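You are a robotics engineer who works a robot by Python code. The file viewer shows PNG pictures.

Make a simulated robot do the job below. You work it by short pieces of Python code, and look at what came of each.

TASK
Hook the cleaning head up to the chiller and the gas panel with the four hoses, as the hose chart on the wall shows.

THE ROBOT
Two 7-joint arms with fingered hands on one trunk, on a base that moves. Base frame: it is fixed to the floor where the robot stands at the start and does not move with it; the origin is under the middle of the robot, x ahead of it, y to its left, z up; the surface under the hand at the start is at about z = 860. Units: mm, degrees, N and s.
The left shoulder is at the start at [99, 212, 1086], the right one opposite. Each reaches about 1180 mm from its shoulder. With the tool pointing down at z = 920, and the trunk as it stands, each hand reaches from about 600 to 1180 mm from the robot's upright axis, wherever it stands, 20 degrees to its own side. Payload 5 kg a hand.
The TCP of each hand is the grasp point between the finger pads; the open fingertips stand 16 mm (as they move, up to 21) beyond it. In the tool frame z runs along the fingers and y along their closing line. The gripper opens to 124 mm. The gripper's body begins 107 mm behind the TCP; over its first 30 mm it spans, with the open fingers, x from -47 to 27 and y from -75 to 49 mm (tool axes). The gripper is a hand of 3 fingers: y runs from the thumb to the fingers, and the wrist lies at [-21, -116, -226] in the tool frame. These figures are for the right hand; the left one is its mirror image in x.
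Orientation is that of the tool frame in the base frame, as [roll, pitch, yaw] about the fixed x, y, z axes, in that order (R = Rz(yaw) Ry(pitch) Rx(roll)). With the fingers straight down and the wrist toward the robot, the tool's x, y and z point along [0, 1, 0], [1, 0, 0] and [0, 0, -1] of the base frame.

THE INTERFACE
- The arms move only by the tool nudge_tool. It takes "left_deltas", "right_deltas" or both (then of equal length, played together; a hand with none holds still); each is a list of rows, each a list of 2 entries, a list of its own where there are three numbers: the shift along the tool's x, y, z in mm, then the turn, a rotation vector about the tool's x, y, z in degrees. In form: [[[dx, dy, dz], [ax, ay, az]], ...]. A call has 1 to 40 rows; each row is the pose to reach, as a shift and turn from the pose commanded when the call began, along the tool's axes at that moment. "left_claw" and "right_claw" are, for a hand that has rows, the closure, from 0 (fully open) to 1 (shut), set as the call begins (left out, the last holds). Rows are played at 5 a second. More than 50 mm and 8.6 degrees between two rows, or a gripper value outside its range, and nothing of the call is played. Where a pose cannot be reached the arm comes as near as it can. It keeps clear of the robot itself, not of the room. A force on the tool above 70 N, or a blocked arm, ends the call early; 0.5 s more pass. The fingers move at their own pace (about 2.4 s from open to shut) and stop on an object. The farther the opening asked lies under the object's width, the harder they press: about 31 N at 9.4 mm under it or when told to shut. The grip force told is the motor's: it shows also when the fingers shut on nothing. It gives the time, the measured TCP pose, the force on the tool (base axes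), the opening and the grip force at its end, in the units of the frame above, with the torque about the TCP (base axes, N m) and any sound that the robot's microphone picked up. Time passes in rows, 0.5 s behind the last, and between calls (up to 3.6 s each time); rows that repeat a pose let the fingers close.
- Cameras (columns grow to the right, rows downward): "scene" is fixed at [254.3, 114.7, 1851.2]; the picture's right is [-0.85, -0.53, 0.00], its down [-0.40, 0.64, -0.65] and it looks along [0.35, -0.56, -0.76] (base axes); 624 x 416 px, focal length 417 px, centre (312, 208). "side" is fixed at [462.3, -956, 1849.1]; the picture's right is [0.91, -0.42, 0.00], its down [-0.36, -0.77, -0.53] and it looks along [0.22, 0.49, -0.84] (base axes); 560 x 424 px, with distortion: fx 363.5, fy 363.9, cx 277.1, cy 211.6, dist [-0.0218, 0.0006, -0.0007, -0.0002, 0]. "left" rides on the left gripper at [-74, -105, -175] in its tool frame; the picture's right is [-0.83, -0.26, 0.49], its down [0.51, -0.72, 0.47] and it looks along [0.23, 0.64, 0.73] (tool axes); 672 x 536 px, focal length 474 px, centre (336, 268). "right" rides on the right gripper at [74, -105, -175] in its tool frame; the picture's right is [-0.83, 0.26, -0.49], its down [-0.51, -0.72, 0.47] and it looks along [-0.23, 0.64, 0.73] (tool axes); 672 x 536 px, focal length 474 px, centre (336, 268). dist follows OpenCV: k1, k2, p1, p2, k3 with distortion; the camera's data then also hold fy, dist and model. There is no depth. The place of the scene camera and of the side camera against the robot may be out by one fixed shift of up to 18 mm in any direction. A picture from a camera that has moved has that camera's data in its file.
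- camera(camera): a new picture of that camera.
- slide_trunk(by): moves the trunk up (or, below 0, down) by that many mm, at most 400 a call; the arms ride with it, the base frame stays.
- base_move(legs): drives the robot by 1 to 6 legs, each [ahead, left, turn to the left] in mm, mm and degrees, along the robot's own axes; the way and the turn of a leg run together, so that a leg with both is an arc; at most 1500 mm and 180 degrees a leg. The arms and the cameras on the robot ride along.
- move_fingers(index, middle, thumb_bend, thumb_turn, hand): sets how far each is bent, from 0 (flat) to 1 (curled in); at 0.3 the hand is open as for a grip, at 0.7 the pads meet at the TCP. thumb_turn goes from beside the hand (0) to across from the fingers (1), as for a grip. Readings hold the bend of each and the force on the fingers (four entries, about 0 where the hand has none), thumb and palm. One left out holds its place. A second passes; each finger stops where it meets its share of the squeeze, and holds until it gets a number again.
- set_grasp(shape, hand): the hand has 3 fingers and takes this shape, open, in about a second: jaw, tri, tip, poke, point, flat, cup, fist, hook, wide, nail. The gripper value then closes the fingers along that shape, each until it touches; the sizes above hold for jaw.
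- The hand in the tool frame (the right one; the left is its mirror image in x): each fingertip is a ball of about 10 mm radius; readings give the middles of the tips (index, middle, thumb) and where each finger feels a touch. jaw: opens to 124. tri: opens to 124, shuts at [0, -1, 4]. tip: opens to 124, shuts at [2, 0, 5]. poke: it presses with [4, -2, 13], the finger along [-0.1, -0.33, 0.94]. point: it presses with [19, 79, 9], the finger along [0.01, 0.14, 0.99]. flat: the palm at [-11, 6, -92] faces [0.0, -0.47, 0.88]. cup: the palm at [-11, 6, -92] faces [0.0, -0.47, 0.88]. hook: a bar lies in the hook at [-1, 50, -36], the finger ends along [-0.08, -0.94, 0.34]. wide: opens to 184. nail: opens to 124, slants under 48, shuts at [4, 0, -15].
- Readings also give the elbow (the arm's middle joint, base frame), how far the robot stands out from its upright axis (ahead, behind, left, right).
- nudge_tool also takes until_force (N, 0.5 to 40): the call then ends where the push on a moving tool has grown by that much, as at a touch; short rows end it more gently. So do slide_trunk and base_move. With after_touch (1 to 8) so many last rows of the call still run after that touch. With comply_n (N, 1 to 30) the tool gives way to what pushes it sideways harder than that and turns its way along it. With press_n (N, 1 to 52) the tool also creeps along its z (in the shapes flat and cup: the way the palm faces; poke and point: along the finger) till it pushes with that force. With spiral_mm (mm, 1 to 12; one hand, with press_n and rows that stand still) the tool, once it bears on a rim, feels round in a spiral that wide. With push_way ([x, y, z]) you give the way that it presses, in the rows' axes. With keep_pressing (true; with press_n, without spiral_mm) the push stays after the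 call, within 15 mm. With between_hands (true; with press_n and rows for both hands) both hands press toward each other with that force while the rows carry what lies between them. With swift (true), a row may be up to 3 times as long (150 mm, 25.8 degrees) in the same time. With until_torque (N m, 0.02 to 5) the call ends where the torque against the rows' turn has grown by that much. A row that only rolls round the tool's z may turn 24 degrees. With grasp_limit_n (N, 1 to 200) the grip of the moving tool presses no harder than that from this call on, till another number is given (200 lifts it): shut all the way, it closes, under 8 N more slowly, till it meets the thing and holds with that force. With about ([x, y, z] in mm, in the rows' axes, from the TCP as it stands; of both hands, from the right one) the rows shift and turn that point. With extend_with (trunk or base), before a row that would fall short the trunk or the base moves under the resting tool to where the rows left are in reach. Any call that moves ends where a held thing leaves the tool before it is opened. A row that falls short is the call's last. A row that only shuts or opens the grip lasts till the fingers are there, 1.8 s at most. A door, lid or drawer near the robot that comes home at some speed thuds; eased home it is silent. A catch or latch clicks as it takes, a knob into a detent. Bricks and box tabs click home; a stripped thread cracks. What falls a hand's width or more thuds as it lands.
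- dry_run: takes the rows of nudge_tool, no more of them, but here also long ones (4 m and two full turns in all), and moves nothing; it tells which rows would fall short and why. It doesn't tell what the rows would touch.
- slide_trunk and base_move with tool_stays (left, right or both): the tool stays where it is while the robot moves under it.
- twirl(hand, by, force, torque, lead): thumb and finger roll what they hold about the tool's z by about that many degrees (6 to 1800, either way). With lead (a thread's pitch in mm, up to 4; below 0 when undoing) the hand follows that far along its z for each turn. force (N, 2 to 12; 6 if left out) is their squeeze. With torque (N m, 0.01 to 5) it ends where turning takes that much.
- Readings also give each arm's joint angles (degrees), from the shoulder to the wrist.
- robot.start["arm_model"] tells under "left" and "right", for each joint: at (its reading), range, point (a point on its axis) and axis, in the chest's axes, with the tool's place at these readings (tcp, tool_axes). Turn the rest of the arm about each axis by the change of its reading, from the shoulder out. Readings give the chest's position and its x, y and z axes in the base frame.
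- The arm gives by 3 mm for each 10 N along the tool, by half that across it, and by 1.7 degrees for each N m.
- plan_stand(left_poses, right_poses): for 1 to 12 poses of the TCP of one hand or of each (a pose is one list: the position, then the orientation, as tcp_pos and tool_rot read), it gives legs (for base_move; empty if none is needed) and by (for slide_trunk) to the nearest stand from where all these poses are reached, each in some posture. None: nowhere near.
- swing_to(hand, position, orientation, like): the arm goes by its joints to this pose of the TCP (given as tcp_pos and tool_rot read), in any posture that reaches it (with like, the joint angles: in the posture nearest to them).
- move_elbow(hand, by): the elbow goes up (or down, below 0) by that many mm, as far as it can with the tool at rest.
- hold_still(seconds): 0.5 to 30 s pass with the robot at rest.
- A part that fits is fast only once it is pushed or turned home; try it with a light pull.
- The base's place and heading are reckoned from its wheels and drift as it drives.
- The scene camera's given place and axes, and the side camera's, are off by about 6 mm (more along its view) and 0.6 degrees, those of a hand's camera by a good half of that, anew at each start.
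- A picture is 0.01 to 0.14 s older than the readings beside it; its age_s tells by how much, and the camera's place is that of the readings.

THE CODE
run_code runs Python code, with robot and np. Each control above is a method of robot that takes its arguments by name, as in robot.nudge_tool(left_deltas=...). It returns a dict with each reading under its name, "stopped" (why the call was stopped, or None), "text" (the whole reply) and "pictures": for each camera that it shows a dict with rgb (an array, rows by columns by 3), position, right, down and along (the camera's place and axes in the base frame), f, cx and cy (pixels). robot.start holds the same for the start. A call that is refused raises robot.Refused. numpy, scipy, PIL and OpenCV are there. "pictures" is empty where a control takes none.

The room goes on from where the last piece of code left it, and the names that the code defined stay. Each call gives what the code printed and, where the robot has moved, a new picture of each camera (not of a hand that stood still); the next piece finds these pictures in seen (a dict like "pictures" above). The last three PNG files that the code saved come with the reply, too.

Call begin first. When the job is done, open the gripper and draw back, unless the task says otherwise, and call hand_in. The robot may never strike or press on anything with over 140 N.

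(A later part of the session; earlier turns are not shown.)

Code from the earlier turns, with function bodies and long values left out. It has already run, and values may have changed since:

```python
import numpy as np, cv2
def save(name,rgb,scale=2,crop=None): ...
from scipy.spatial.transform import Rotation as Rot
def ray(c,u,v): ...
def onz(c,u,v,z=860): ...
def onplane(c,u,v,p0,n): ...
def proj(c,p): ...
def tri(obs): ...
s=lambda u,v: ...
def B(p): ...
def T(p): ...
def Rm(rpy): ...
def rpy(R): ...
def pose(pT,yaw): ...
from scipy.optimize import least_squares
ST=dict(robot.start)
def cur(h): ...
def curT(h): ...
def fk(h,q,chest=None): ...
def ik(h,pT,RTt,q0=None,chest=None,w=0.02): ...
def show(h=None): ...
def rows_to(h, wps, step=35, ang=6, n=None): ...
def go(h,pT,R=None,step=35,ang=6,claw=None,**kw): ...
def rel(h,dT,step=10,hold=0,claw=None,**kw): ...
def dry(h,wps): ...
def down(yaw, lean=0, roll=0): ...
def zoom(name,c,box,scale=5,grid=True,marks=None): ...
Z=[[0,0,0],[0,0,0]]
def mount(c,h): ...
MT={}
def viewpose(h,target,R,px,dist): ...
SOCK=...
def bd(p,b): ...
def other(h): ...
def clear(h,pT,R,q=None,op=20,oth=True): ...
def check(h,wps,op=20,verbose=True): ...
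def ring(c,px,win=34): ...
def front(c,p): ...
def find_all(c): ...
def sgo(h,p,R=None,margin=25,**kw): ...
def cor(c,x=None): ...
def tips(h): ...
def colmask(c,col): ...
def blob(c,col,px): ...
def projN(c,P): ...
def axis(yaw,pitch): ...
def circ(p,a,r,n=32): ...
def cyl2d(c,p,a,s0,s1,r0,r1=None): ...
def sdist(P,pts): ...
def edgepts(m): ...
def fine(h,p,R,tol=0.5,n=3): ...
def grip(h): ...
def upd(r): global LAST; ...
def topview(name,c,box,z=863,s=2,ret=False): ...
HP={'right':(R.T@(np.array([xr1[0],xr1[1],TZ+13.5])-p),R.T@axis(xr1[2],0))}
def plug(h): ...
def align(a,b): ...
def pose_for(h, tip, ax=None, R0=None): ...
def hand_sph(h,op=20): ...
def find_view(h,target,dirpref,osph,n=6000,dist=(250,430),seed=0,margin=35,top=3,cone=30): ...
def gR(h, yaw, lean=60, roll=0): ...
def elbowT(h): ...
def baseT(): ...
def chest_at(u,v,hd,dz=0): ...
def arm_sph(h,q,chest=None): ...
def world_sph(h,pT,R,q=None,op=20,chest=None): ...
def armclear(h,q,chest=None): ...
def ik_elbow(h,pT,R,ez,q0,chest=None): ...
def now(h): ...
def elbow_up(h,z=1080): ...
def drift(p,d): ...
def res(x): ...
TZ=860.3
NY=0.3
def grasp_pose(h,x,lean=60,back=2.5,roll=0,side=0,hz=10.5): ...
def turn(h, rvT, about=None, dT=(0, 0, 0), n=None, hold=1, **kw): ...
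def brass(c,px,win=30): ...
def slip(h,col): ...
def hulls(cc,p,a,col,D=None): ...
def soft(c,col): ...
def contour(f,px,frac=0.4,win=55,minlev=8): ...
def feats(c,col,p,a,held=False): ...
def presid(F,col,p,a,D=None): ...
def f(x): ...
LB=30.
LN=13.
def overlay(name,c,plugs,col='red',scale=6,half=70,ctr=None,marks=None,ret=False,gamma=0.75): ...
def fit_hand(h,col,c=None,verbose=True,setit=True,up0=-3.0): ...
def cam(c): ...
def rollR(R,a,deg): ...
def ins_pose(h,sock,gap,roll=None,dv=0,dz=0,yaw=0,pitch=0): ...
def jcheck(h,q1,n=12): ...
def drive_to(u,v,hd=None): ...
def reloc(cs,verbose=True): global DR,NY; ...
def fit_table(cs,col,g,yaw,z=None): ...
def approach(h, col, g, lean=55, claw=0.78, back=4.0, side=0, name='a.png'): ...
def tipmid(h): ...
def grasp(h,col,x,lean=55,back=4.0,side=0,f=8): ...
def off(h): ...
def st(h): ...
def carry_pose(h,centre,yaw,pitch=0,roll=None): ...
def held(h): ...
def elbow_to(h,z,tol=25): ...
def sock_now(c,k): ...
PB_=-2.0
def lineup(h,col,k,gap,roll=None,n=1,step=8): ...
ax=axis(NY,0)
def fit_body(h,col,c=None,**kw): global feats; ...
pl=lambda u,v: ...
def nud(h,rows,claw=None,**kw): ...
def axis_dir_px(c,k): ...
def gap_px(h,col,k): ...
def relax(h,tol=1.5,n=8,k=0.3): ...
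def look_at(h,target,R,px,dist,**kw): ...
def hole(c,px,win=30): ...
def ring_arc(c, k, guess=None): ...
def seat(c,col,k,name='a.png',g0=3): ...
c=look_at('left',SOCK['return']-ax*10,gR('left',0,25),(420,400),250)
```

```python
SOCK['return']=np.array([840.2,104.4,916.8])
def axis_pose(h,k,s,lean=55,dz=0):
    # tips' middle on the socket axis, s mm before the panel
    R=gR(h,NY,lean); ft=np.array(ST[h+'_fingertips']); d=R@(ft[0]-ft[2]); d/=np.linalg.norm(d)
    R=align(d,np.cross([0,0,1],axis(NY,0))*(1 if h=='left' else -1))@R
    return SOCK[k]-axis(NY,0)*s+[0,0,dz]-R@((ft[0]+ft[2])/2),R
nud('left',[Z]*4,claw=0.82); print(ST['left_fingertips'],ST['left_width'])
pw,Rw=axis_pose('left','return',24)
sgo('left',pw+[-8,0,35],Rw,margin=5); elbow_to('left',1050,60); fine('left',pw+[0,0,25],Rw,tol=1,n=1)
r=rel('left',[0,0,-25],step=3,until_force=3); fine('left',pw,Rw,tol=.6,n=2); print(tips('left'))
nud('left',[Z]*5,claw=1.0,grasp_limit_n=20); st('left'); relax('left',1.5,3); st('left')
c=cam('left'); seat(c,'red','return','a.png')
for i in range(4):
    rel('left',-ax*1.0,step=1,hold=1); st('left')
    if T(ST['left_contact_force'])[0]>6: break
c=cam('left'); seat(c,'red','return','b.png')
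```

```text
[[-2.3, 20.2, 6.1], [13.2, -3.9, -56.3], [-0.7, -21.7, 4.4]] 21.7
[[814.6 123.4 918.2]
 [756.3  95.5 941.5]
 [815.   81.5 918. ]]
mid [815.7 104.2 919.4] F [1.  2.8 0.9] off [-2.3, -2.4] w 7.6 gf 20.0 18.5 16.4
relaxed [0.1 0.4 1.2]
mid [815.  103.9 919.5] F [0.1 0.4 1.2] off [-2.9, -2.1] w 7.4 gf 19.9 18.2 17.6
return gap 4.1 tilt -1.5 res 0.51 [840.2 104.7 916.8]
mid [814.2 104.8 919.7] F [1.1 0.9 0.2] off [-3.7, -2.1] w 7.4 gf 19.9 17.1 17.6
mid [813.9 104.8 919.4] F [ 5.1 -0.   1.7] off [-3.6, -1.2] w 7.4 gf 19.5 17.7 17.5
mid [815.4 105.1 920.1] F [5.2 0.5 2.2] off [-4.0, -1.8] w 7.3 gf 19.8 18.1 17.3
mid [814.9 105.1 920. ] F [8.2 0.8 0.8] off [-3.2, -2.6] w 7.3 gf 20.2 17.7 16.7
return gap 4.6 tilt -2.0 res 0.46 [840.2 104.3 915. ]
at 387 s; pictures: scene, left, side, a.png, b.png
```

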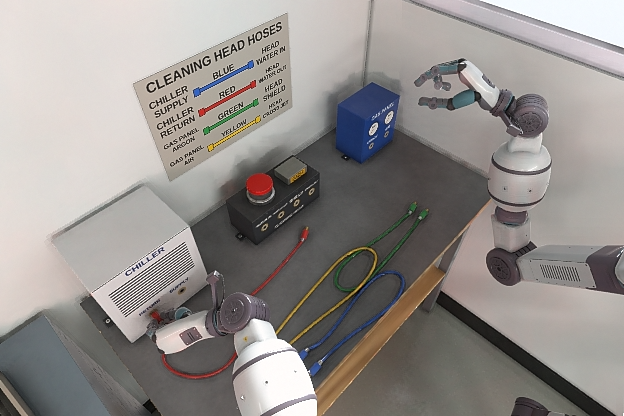

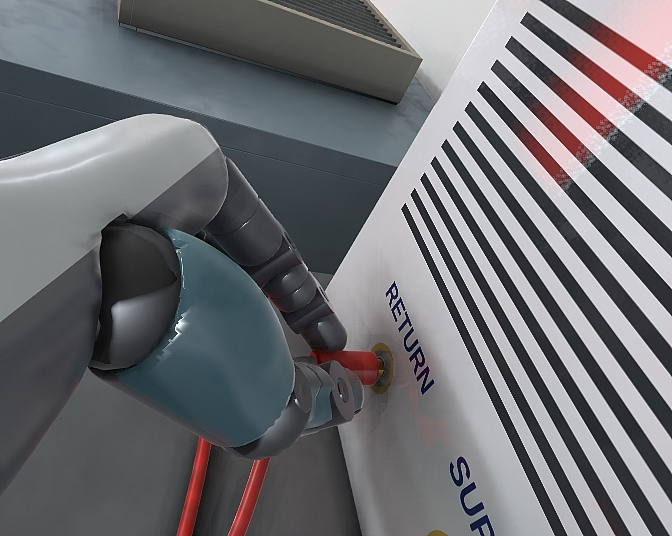

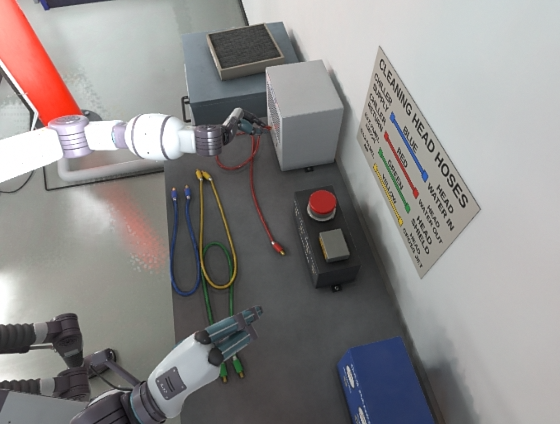

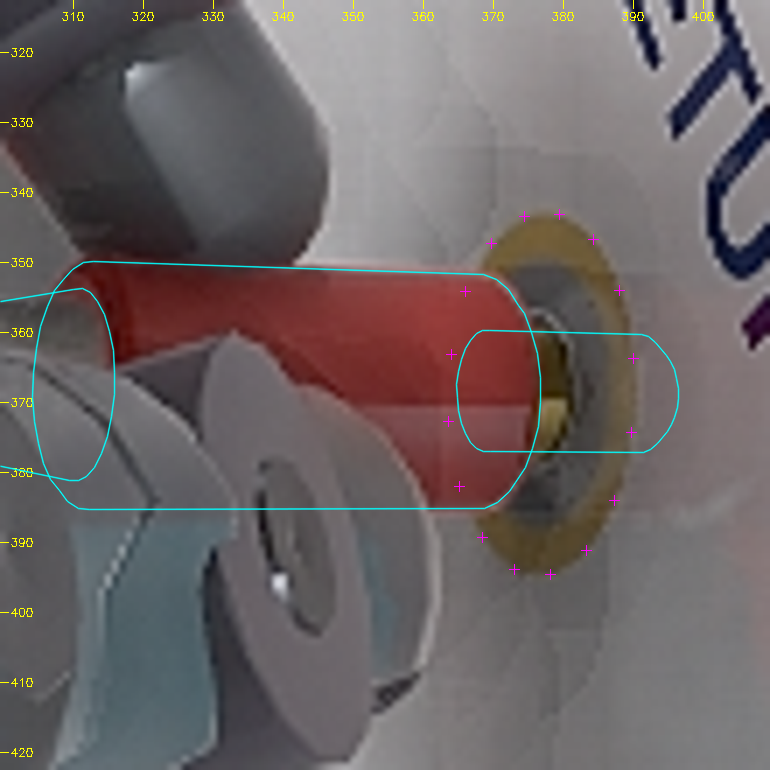

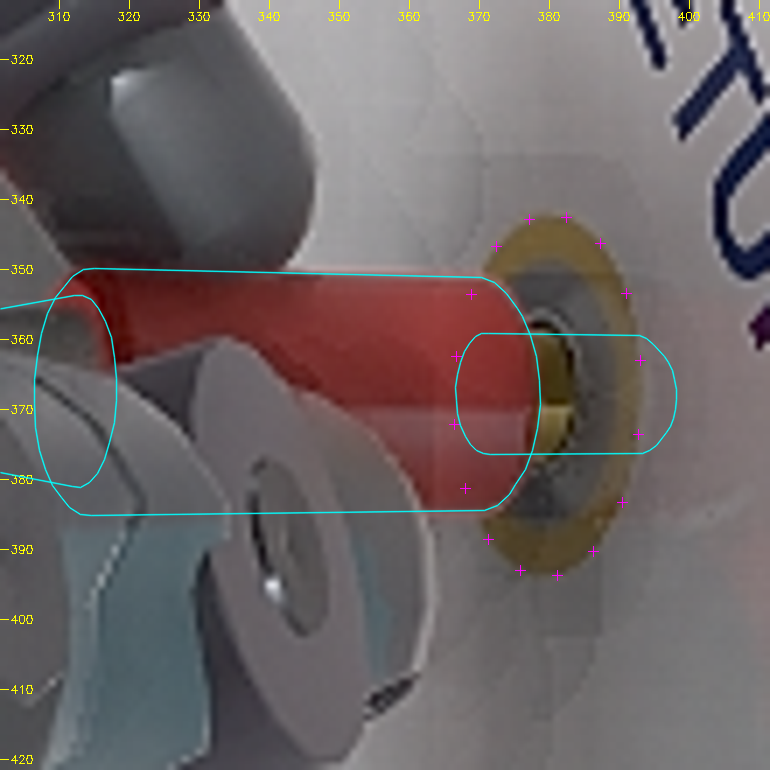

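```python
relax('left',1.5,4)
nud('left',[Z]*4,claw=0.82)
m=tipmid('left'); tgt=np.array([840.2-4-30-6.5,104.0,915.2]); rel('left',tgt-m,step=3,hold=1); print(tipmid('left'))
nud('left',[Z]*6,claw=1.0,grasp_limit_n=31); st('left'); relax('left',2,3); st('left')
for i in range(12):
    F=T(ST['left_contact_force'])
    r=rel('left',ax*2.5+np.array([0,F[1],F[2]])*0.15,step=1.3,hold=0); st('left')
    F=T(ST['left_contact_force']); o=off('left')
    if 'click' in r['text'].lower() or F[0]<-42 or o is None or max(np.abs(o))>5.5: break
c=cam('left'); seat(c,'red','return','b.png')
```

```text
relaxed [-0.9  1.5 -0.5]
[800.  103.5 912.9]
mid [797.9 107.2 913.2] F [-0.8 -0.1 -0.7] off [0.1, 1.3] w 1.1 gf 31.1 23.2 20.7
relaxed [-0.8 -0.1 -0.7]
mid [797.9 107.2 913.2] F [-0.8 -0.1 -0.7] off [0.1, 1.3] w 1.1 gf 31.1 23.2 20.7
mid [798.3 107.1 913.3] F [-4.3  0.5  0.3] off [0.2, 0.8] w 1.1 gf 30.8 24.4 21.5
mid [798.8 107.4 913.9] F [-11.4   1.1  -0.6] off [0.8, 1.8] w 1.1 gf 30.9 25.6 23.1
mid [798.8 106.7 913.7] F [-15.6   0.6  -0.1] off [-0.2, 1.7] w 1.2 gf 30.8 26.7 24.0
mid [800.3 107.7 915.6] F [-20.6  -0.9   0.1] off [0.5, 1.5] w 1.2 gf 31.0 28.1 25.8
  >> heard: snap
mid [804.4 106.7 915. ] F [-17.3   1.    1. ] off [-1.3, 1.7] w 1.2 gf 30.9 28.6 25.7
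mid [804.8 106.8 915. ] F [-24.9  -2.6  -0.6] off [-0.3, 0.8] w 1.2 gf 30.9 29.9 27.8
mid [804.3 108.9 913.8] F [-26.7  -2.4  -0.8] off [-0.8, 0.4] w 1.2 gf 31.2 31.6 28.6
mid [804.7 109.4 913.6] F [-33.4  -2.   -0.5] off [-0.9, 2.7] w 1.2 gf 30.5 36.3 28.7
mid [804.9 108.7 913.8] F [-38.2  -2.4  -0.3] off [-1.1, 2.0] w 1.2 gf 30.7 40.9 29.2
mid [806.1 108.8 913.2] F [-44.1  -1.9  -0.5] off [0.1, 3.2] w 1.2 gf 30.7 44.3 29.6
return gap 0.6 tilt 5.1 res 0.73 [840.2 104.8 915.4]
at 403 s; pictures: scene, right, left, side, b.png
```

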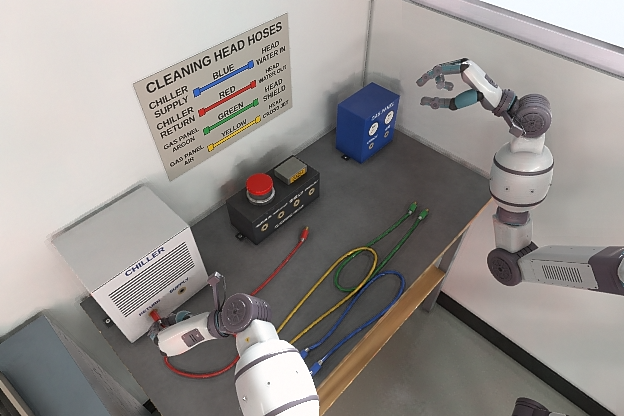

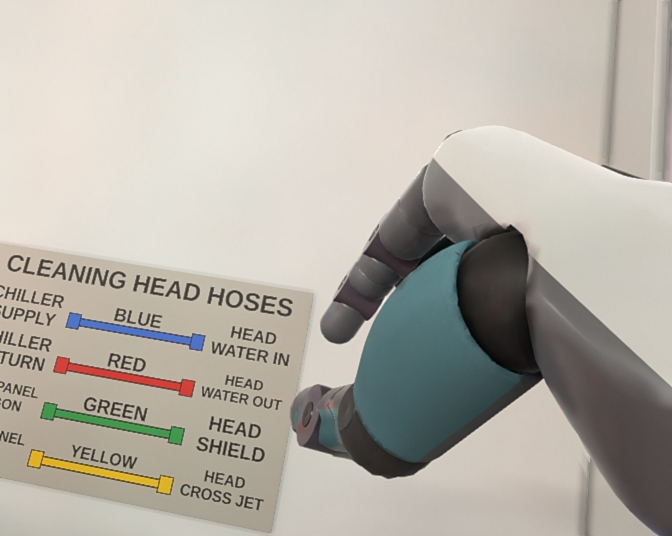

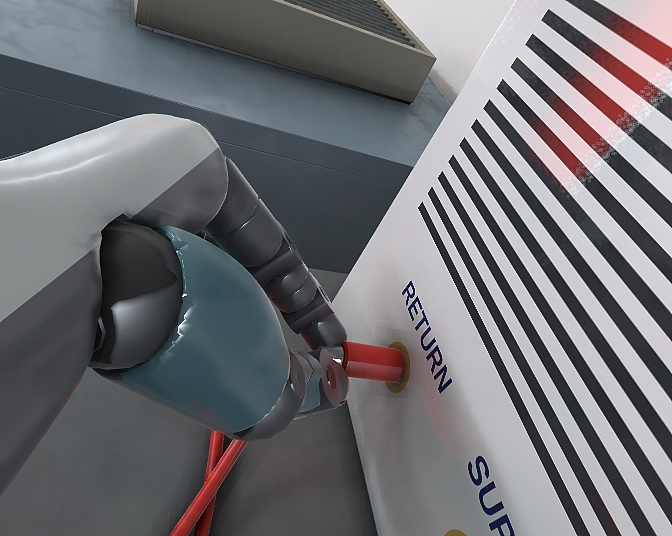

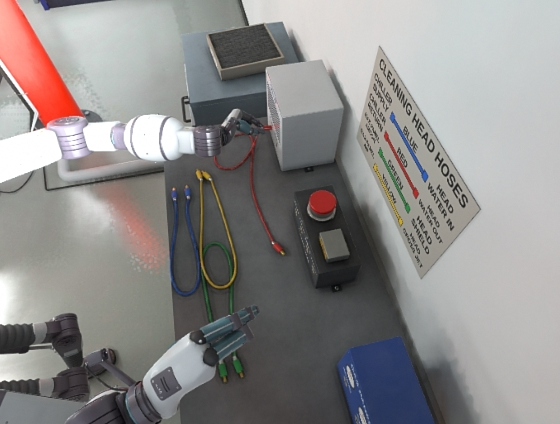

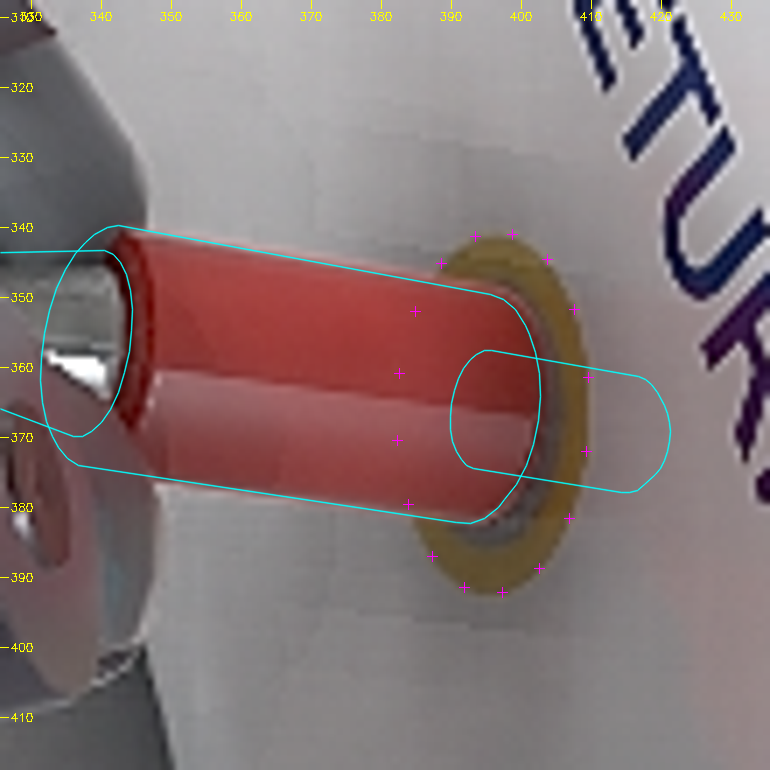

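```python
rel('left',-ax*12,step=2); relax('left',2,5)
for i in range(5):
    rel('left',-ax*1.2,step=1.2,hold=0)
    if T(ST['left_contact_force'])[0]>6: break
st('left'); c=cam('left'); seat(c,'red','return','a.png',g0=0.5)
relax('left',2,3)
nud('left',[Z]*5,claw=0.78); st('left')
rel('left',[-10,0,45],step=8)
sgo('left',[700,0,1030],gR('left',-40,25),margin=15); upd(robot.hold_still(seconds=.5)); show('left')
topview('b.png',cam('scene'),(430,880,-750,300),863,1.3)
```

```text
relaxed [-1.   1.  -0.5]
mid [803.8 108.5 912.4] F [6.1 3.  1.4] off [0.8, 2.0] w 0.6 gf 31.4 27.7 22.3
return gap 0.6 tilt 3.4 res 0.68 [840.2 105.  915.1]
relaxed [-0.2 -1.2 -0.4]
mid [804.6 106.7 913.6] F [0.4 0.5 0.7] off None w 28.9 gf 0.0 0.0 0.1
left T [ 701.2   -1.6 1029.3] rpyT [-180.    25.4  140.1] F [-0.6  0.2  0.1] w 29.3 gf 0.1 q [102.6  48.  -63.   96.2  45.8 -76.7  89.5] elb [ 154.8  178.1 1117.2]
at 415 s; pictures: scene, right, left, side, a.png, b.png
```

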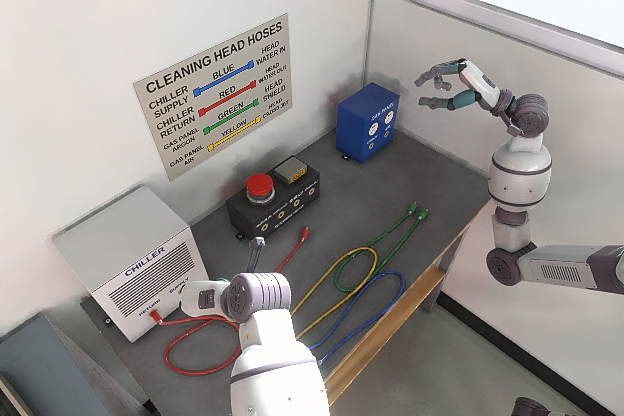

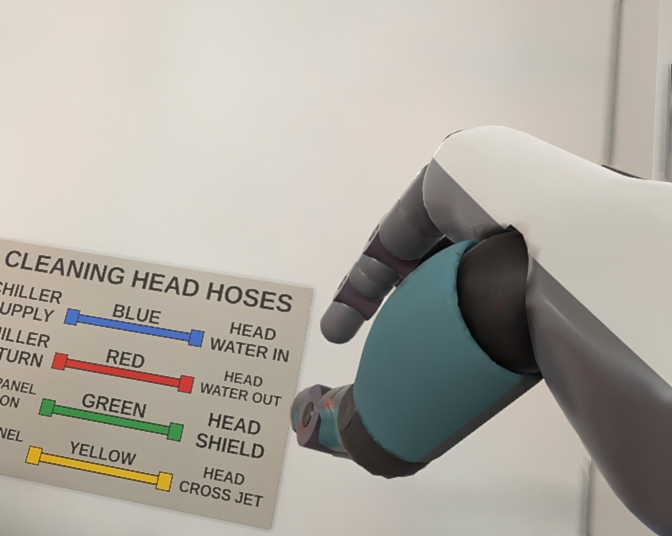

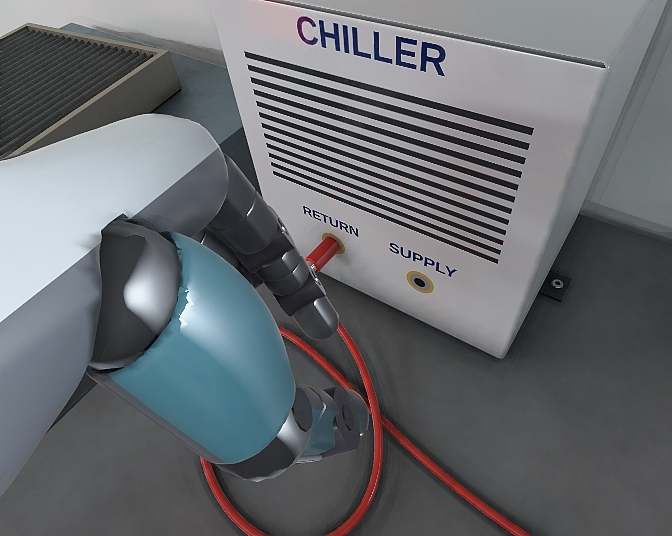

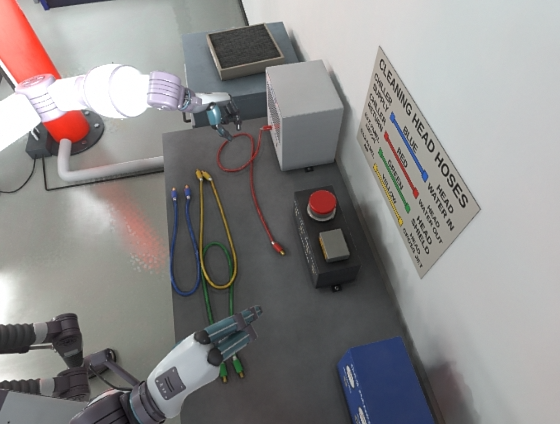

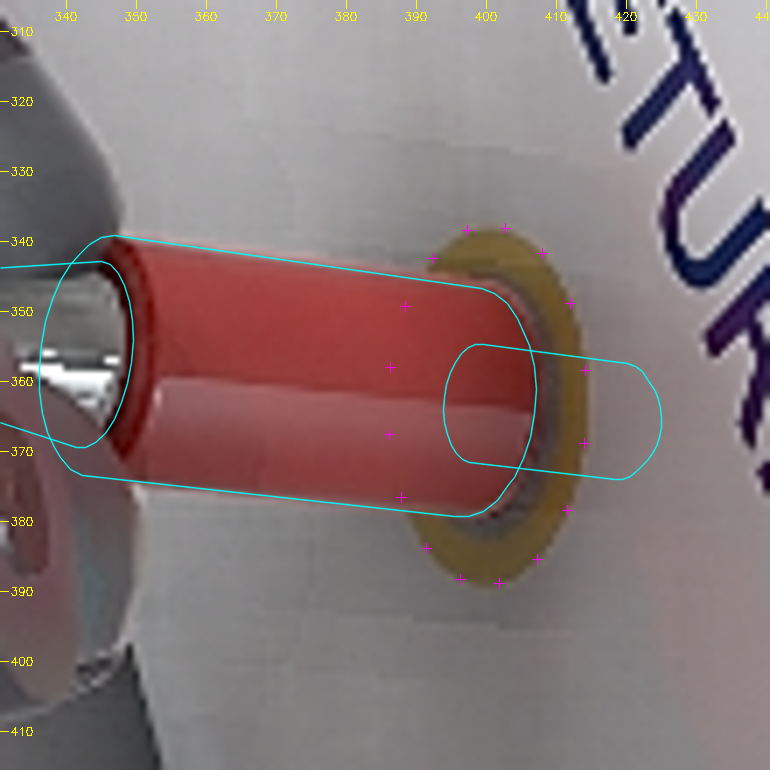

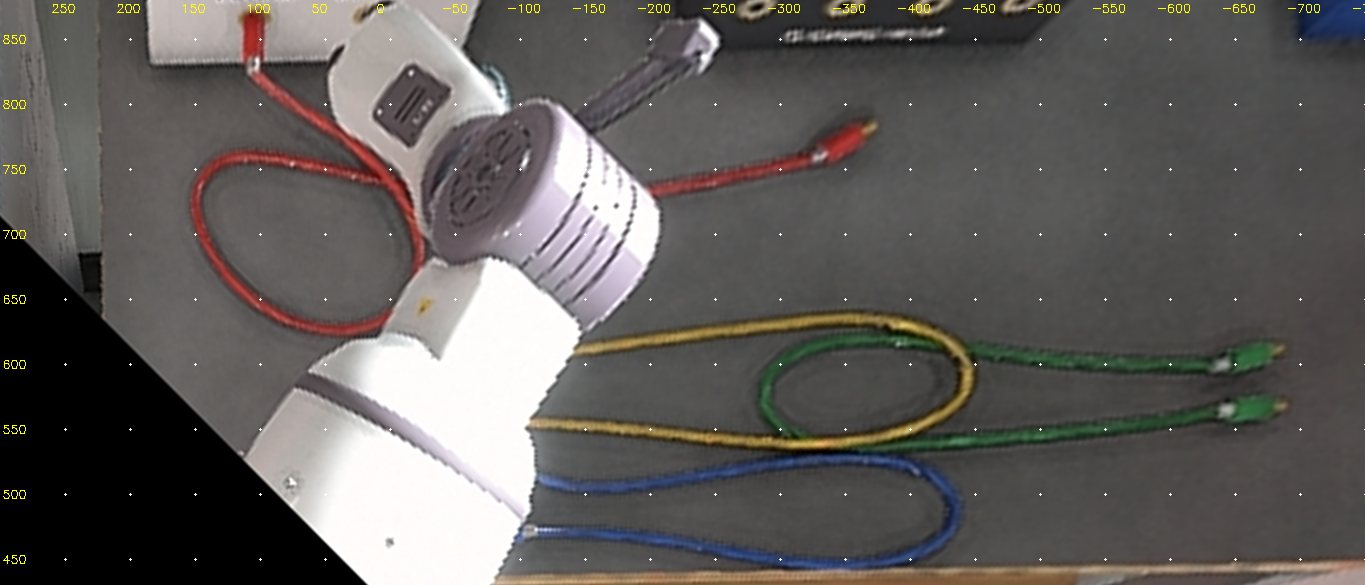

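```python
YOFF={'left':5.5,'right':-5.5}
def grasp_pose(h,x,lean=55,back=0,roll=0,side=0,hz=12):
    a=axis(x[2],0); R=gR(h,x[2]+YOFF[h],lean)
    R=Rot.from_rotvec(a*roll,degrees=True).as_matrix()@R
    ft=np.array(ST[h+'_fingertips']); mid=(ft[0]+ft[2])/2
    n=np.cross([0,0,1],a)*(1 if h=='left' else -1)
    c=np.array([x[0],x[1],TZ+hz])-a*back+n*side
    return c-R@mid,R
sgo('left',[690,-230,980],gR('left',-60,35),margin=15); elbow_to('left',1080); upd(robot.hold_still(seconds=.5)); c1=cam('left')
reloc([c1])
g,e=fit_table([c1],'red',[772,-344],-65); print(g,e)
sgo('left',[640,-210,950],gR('left',-75,30),margin=15); upd(robot.hold_still(seconds=.5)); c2=cam('left')
topview('b.png',c2,(560,720,-400,-200),863.3,5)
print(ST['left_joint angles'])
```

```text
drift [-3.71, 0.33, -0.14] n 3 rms 0.14
[ 767.4 -343.   -61.8] 0.21
[95.2, 45.8, -66.5, 106.9, 54.2, -57.8, 72.9]
at 420 s; pictures: scene, left, side, b.png
```

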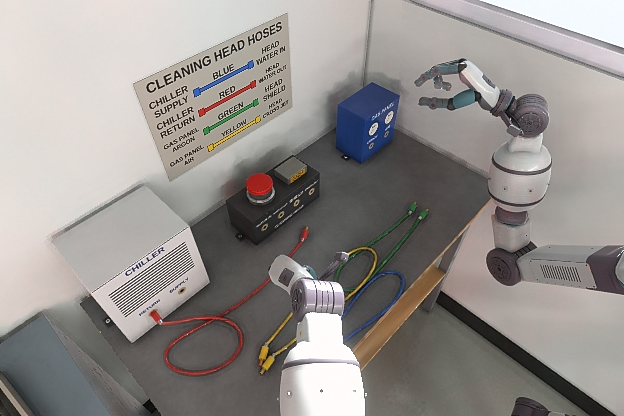

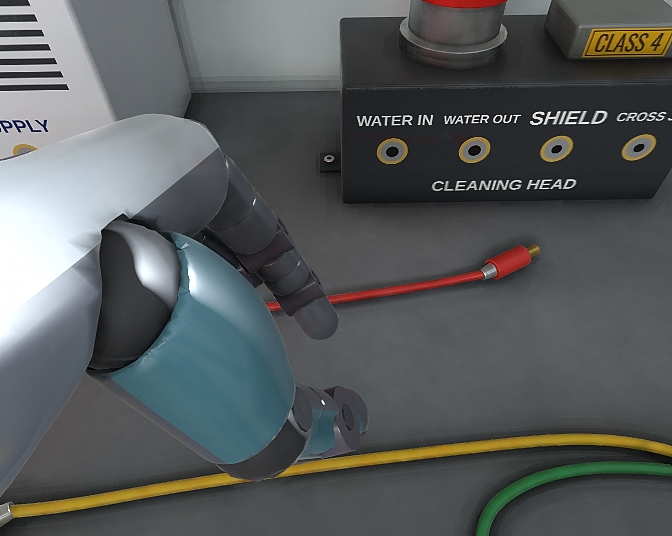

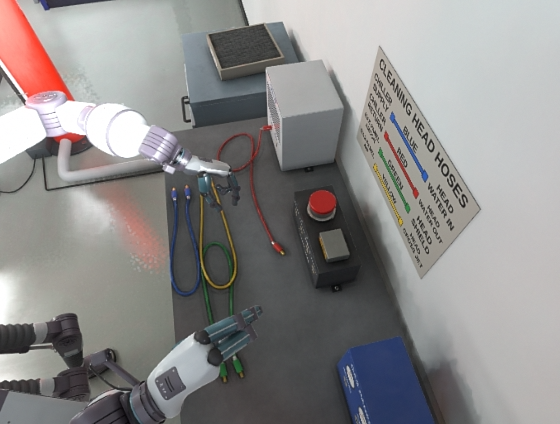

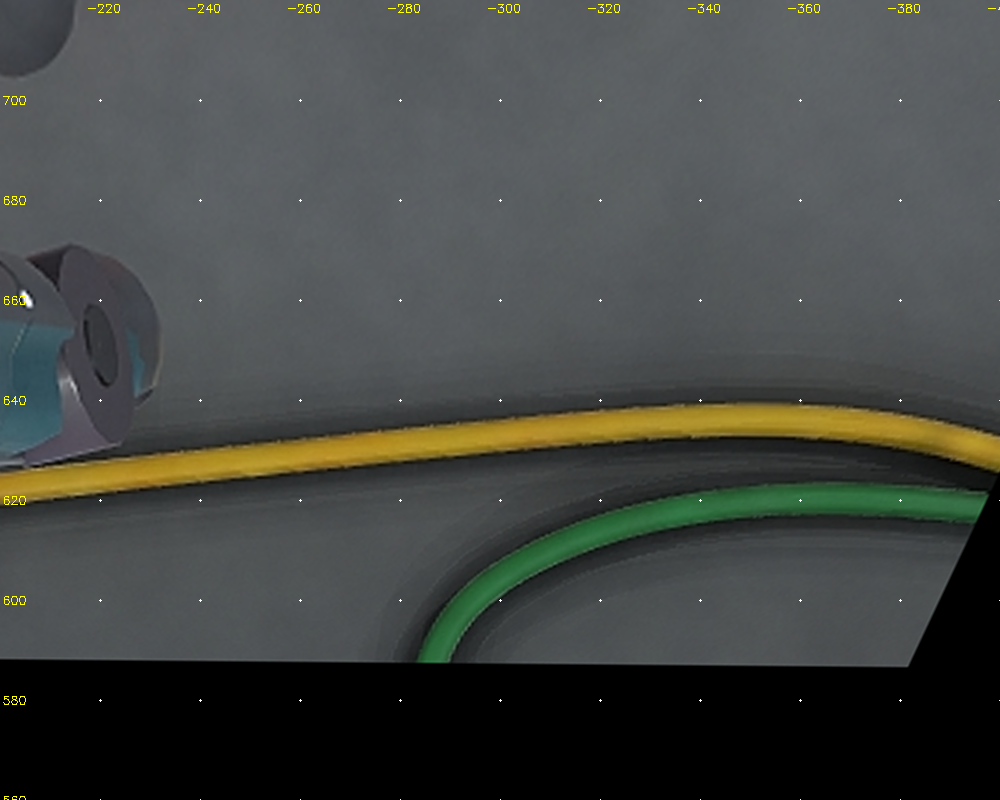

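```python
def move_held(h,mid,yaw_delta,step=8,ang=3):
    m=tipmid(h); d=np.array(mid,float)-m
    n=max(1,int(np.ceil(max(np.linalg.norm(d)/step,abs(yaw_delta)/ang))))
    return turn(h,[0,0,yaw_delta],about=m,dT=d,n=n,hold=1)
def seat_on(h,ztop=6.0):
    zt=TZ+ztop+8
    m=tipmid(h); rel(h,[0,0,zt+4.5-m[2]],step=2,hold=1); st(h)
    nud(h,[Z]*2,claw=1.0,grasp_limit_n=3)
    for i in range(8):
        m=tipmid(h)
        if m[2]<zt+0.5 or T(ST[h+'_contact_force'])[2]>9: break
        rel(h,[0,0,-min(2.0,m[2]-zt+0.3)],step=.7,hold=1); st(h)
    nud(h,[Z]*3,claw=1.0,grasp_limit_n=14); 
    rel(h,[0,0,12],step=3)
    nud(h,[Z]*3,claw=1.0,grasp_limit_n=31)
    os_=[]
    for i in range(3): upd(robot.hold_still(seconds=.5)); os_.append(off(h))
    st(h); print(os_)
xr1=approach('left','red',g)
ok=grasp('left','red',xr1,back=-1)
if ok:
    rel('left',[0,0,13],step=3); st('left')
    move_held('left',[629.8,-270,tipmid('left')[2]],-100-xr1[2]); st('left'); print(ST['left_joint angles'],now('left'))
    c=cam('left'); zoom('b.png',c,(280,300,460,440),5,marks=list(projN(cor(c),[[629.8+0.1*d,-270-d,TZ+3] for d in(0,20,40,60)])))
```

```text
plug [ 768.2 -343.6  -61.8] 0.14 [(26, 'f', 'table'), (51, 'f', 'head'), (60, 'p', 'table')]
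STOP: stopped in row 10 (left hand): the force on the tool changed by as much as was asked; the comma
down [ 789.3 -330.9  872.5] [ 747.  -355.6  872.9] None [(1, 'f', 'table'), (34, 'f', 'head'), (35, 'p', 'table')]
w 12.2 gf 7.4 touch [[-0.5, 5.7, 5.8], None, [1.5, -9.1, 4.4]] ff [5.6, 0.0, 0.1, 0.1, 5.3, 0.0] tips [[-3.3, 12.5, 4.6], [12.5, -3.2, -71.0], [-0.5, -17.4, 2.8]]
ahead -0.5062879074506804 mid z 873.7809872209921
mid [ 767.4 -345.7  887.2] F [ 0.2 -0.4 -0.5] off [-3.4, -3.5] w 12.2 gf 6.9 5.4 5.0
mid [ 630.1 -270.6  887.1] F [ 0.  -0.1  0.1] off [-3.5, -3.7] w 13.0 gf 8.5 6.1 5.4
[131.1, 37.2, -132.6, 93.2, 32.6, 15.1, 125.9] [(14, 'f', 'table'), (48, 'p', 'table'), (74, 'w', 'table')]
at 437 s; pictures: scene, left, side, a.png, b.png
```

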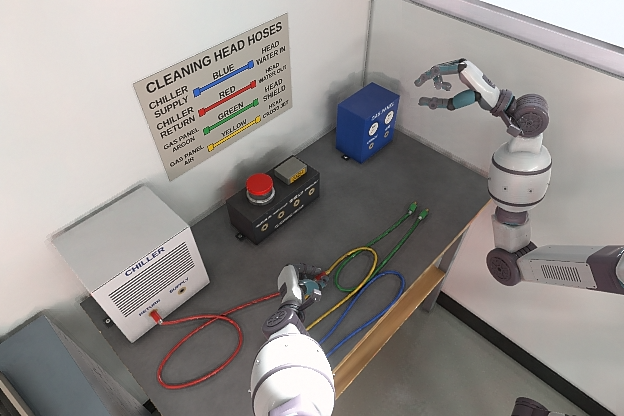

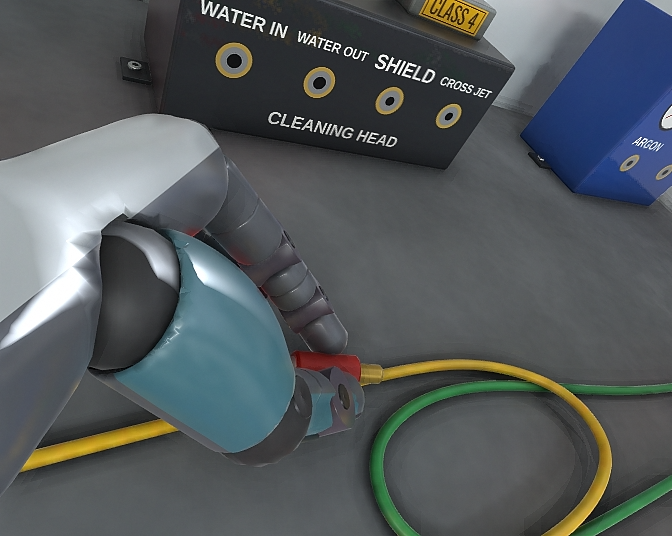

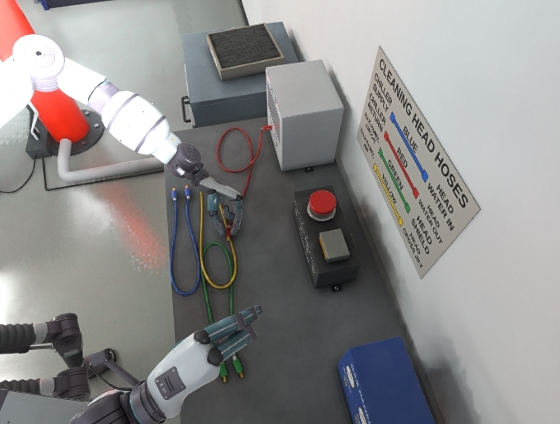

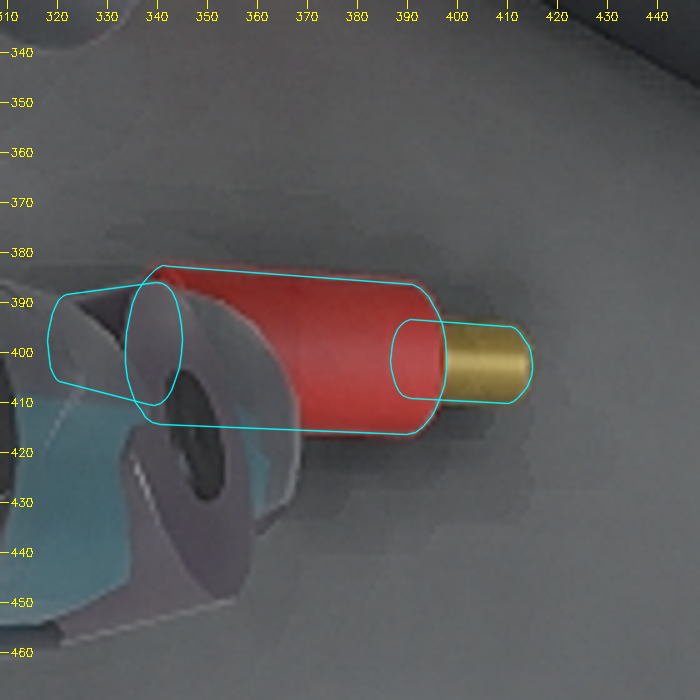

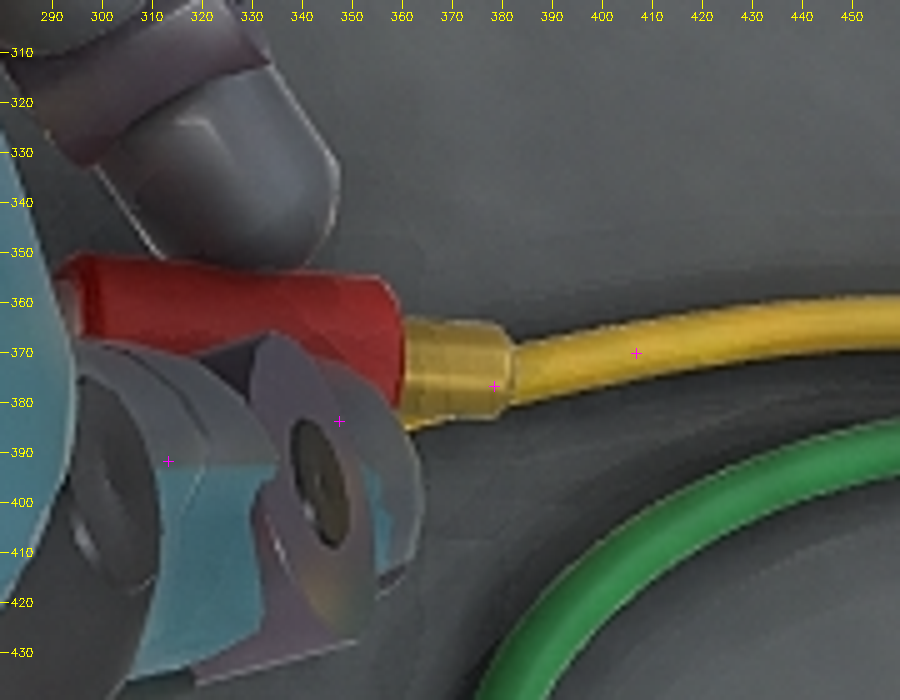

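```python
seat_on('left')
move_held('left',[680,-290,905],20); st('left'); print(ST['left_joint angles'])
ft=np.array(ST['left_fingertips']); a0=np.array([-0.57,-0.09,0.82]); a0/=np.linalg.norm(a0)
HP['left']=((ft[0]+ft[2])/2+1*a0,a0)
c,p,a,pts=fit_hand('left','red',up0=-1)
overlay('a.png',c,[(p,a)],half=60,scale=7)
```

```text
mid [ 630.6 -270.5  880.3] F [0.4 0.1 1.5] off [-3.0, -3.8] w 13.1 gf 7.9 6.5 6.0
mid [ 630.9 -269.6  877.9] F [ 0.5 -0.1  3.9] off [-3.0, -3.3] w 11.3 gf 3.4 3.9 3.2
mid [ 630.6 -270.8  876.8] F [1.4 1.1 6.7] off [-2.9, -2.7] w 11.3 gf 3.0 4.7 3.9
mid [ 633.  -271.1  873.9] F [ 2.  -0.4  4.1] off [-2.3, -1.2] w 11.7 gf 3.1 5.9 2.4
mid [ 630.  -271.2  884.7] F [ 0.  -0.1 -0.3] off [-0.7, 0.5] w 10.3 gf 13.8 12.6 12.6
[[-0.7, 0.7], [-0.1, 0.6], [-0.7, 0.5]]
mid [ 679.7 -287.9  904.6] F [ 0.8  0.1 -0.5] off [-1.1, 0.5] w 10.2 gf 14.5 12.7 12.5
[118.1, 41.4, -109.8, 99.0, 33.2, -14.7, 125.8]
in hand [0.9 0.4 2.3] [-0.63, -0.141, 0.764] ahead -3.2 side 1.8 up -0.8 | yaw -82.7 pitch 4.1 tip [ 684.6 -312.3  905.6] res 0.13 95 66
at 449 s; pictures: scene, left, side, a.png
```

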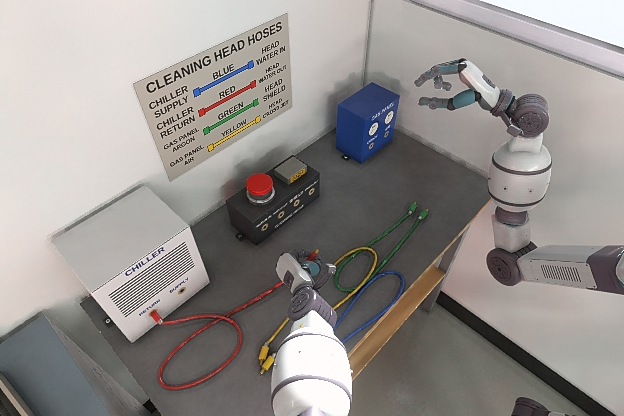

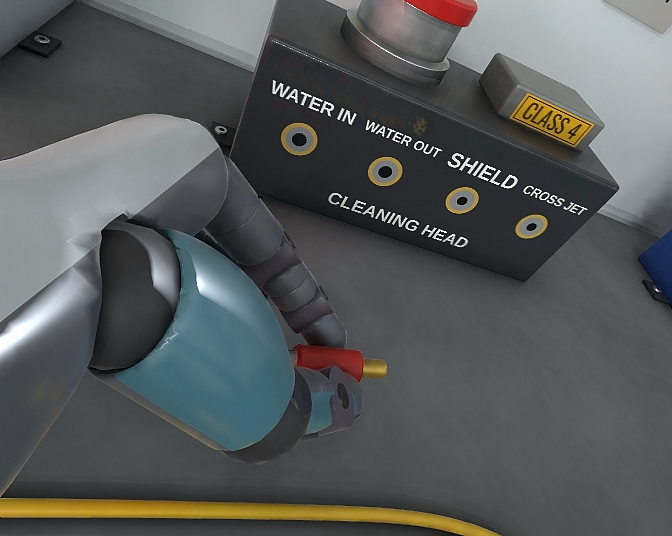

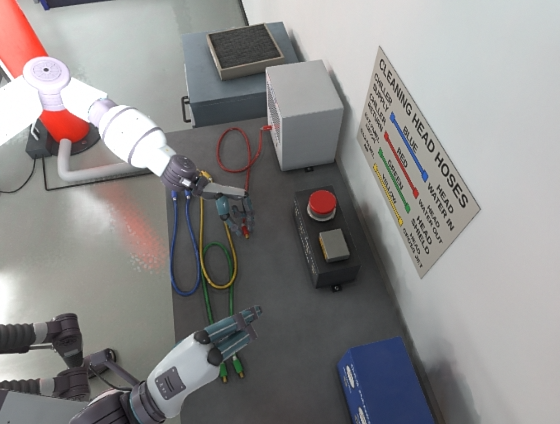

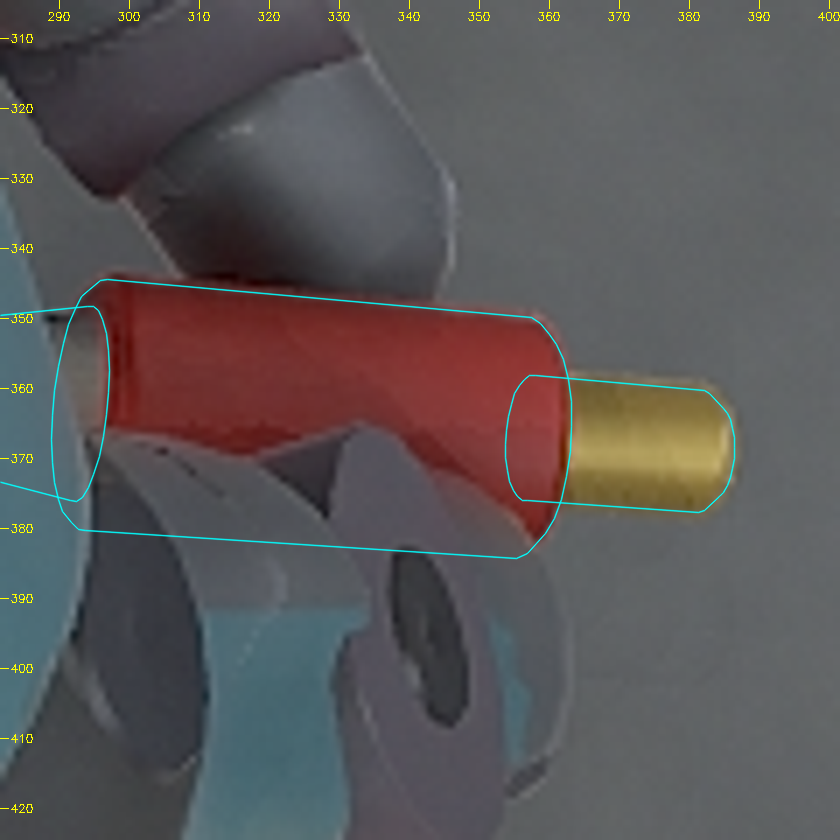

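```python
def tip_now(h):
    p,a=plug(h); return p+a*(LB/2+LN)
def push_in(h,col,k,name='a.png',f=6):
    ax=axis(NY,0)
    gap=(SOCK[k]-tip_now(h))@ax
    r=rel(h,ax*(gap+13),step=1.5,until_force=f)
    c,p,a,pts=fit_body(h,col,up0=-1); s=ring_arc(c,k); cc=cor(c)
    t=p+a*(LB/2+LN); px=projN(cc,[t])[0]; tp=T(onplane(cc,px[0],px[1],B(s),B(ax)))
    depth=(t-s)@ax
    print('depth %.1f'%depth,'tip-hole 3D',t-s,'on plane',tp-s); st(h)
    overlay(name,c,[(p,a)],col,half=55,scale=7,marks=list(projN(cc,np.vstack([circ(s,ax,12.1,12),[s]]))),ctr=projN(cc,[t-a*10])[0])
    return depth,s-tp
ok=True
for p_,y in [([720,-305,915],-60),([755,-318,917],-30)]:
    elbow_to('left',1050,40)
    pw,Rw=carry_pose('left',p_,y,0,-5); r=go('left',pw,Rw,step=10,ang=4); st('left'); print(ST['left_joint angles'],now('left'))
    if r['stopped'] or not held('left') or ST['left_joint angles'][5]>-8: ok=False; break
if ok:
    fit_hand('left','red',up0=-1)
    o=lineup('left','red','wout',30,-5); print(ST['left_joint angles'])
    o=lineup('left','red','wout',17,None); o=lineup('left','red','wout',17,None)
    pw,Rw=ins_pose('left','wout',6,None,pitch=PB_); go('left',pw,Rw,step=4,ang=2); print(fine('left',pw,Rw,tol=.6,n=1))
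    res_=push_in('left','red','wout')
```

```text
mid [ 719.6 -306.6  916.9] F [0.5 0.2 0. ] off [0.3, -0.9] w 8.6 gf 19.1 28.6 28.5
[90.3, 33.5, -69.2, 101.7, 27.6, -56.3, 116.9] [(44, 'f', 'table'), (84, 'p', 'table'), (93, 'f', 'head')]
mid [ 758.7 -320.4  918.2] F [-0.4 -0.3  0. ] off [-0.9, -0.3] w 7.8 gf 13.9 24.7 24.7
[93.4, 20.9, -73.9, 95.8, 12.3, -83.9, 143.5] [(45, 'f', 'table'), (64, 'f', 'head'), (81, 'f', 'cap')]
in hand [ 0.1 -1.7  4. ] [-0.665, -0.158, 0.729] ahead -0.8 side -0.7 up -1.7 | yaw -31.0 pitch 3.0 tip [ 781.6 -335.2  918. ] res 0.14 96 68
in hand [ 1.8 -0.5  2.6] [-0.678, -0.135, 0.723] ahead -3.9 side -0.0 up -1.6 | yaw 2.1 pitch -1.1 tip [ 810.7 -323.1  914.9] res 0.18 97 69
wout socket [ 843.1 -324.9  914.6] moved [ 0.  -1.6 -0.8] dia px 51.0 -> mm 24.4
  tip-sock [-32.4   1.8   0.3] off [0.4, -0.7] w 10.3 [(40, 'f', 'head'), (44, 'f', 'table')]
[96.3, 3.9, -72.3, 75.1, 10.1, -108.6, 156.9]
in hand [ 1.  -1.1  2.4] [-0.69, -0.154, 0.707] ahead -3.1 side 0.3 up -0.9 | yaw -0.7 pitch -1.1 tip [ 827.1 -325.8  915.1] res 0.24 96 69
wout socket [ 843.1 -325.6  916.6] moved [ 0.  -0.8  2.1] dia px 51.4 -> mm 24.3
  tip-sock [-16.   -0.2  -1.6] off [0.1, -1.3] w 11.0 [(24, 'f', 'head'), (44, 'f', 'table')]
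in hand [0.  0.3 3. ] [-0.686, -0.147, 0.713] ahead -2.2 side 1.8 up -0.7 | yaw 0.8 pitch -2.5 tip [ 826.1 -323.1  917.5] res 0.21 97 69
wout socket [ 843.  -323.7  916.5] moved [-0.   2.  -0.1] dia px 51.0 -> mm 24.1
  tip-sock [-16.9   0.6   1. ] off [0.9, -0.5] w 11.0 [(26, 'f', 'head'), (46, 'f', 'cap')]
[0.5 1.  0.3]
STOP: stopped in row 12 (left hand): the force on the tool changed by as much as was asked; the comma
in hand [2.6 0.2 2.5] [-0.706, -0.213, 0.675] ahead -4.2 side 0.0 up -1.6 | yaw -2.8 pitch 0.5 tip [ 848.3 -325.3  916.5] res 0.16 96 0
depth 5.2 tip-hole 3D [ 5.2 -1.2  1.9] on plane [ 0.1 -7.9 14.7]
mid [ 824.5 -324.   917.9] F [ 1.2 -0.2 -0.9] off [-0.6, 0.4] w 9.0 gf 31.2 30.5 30.4
at 464 s; pictures: scene, left, side, a.png
```

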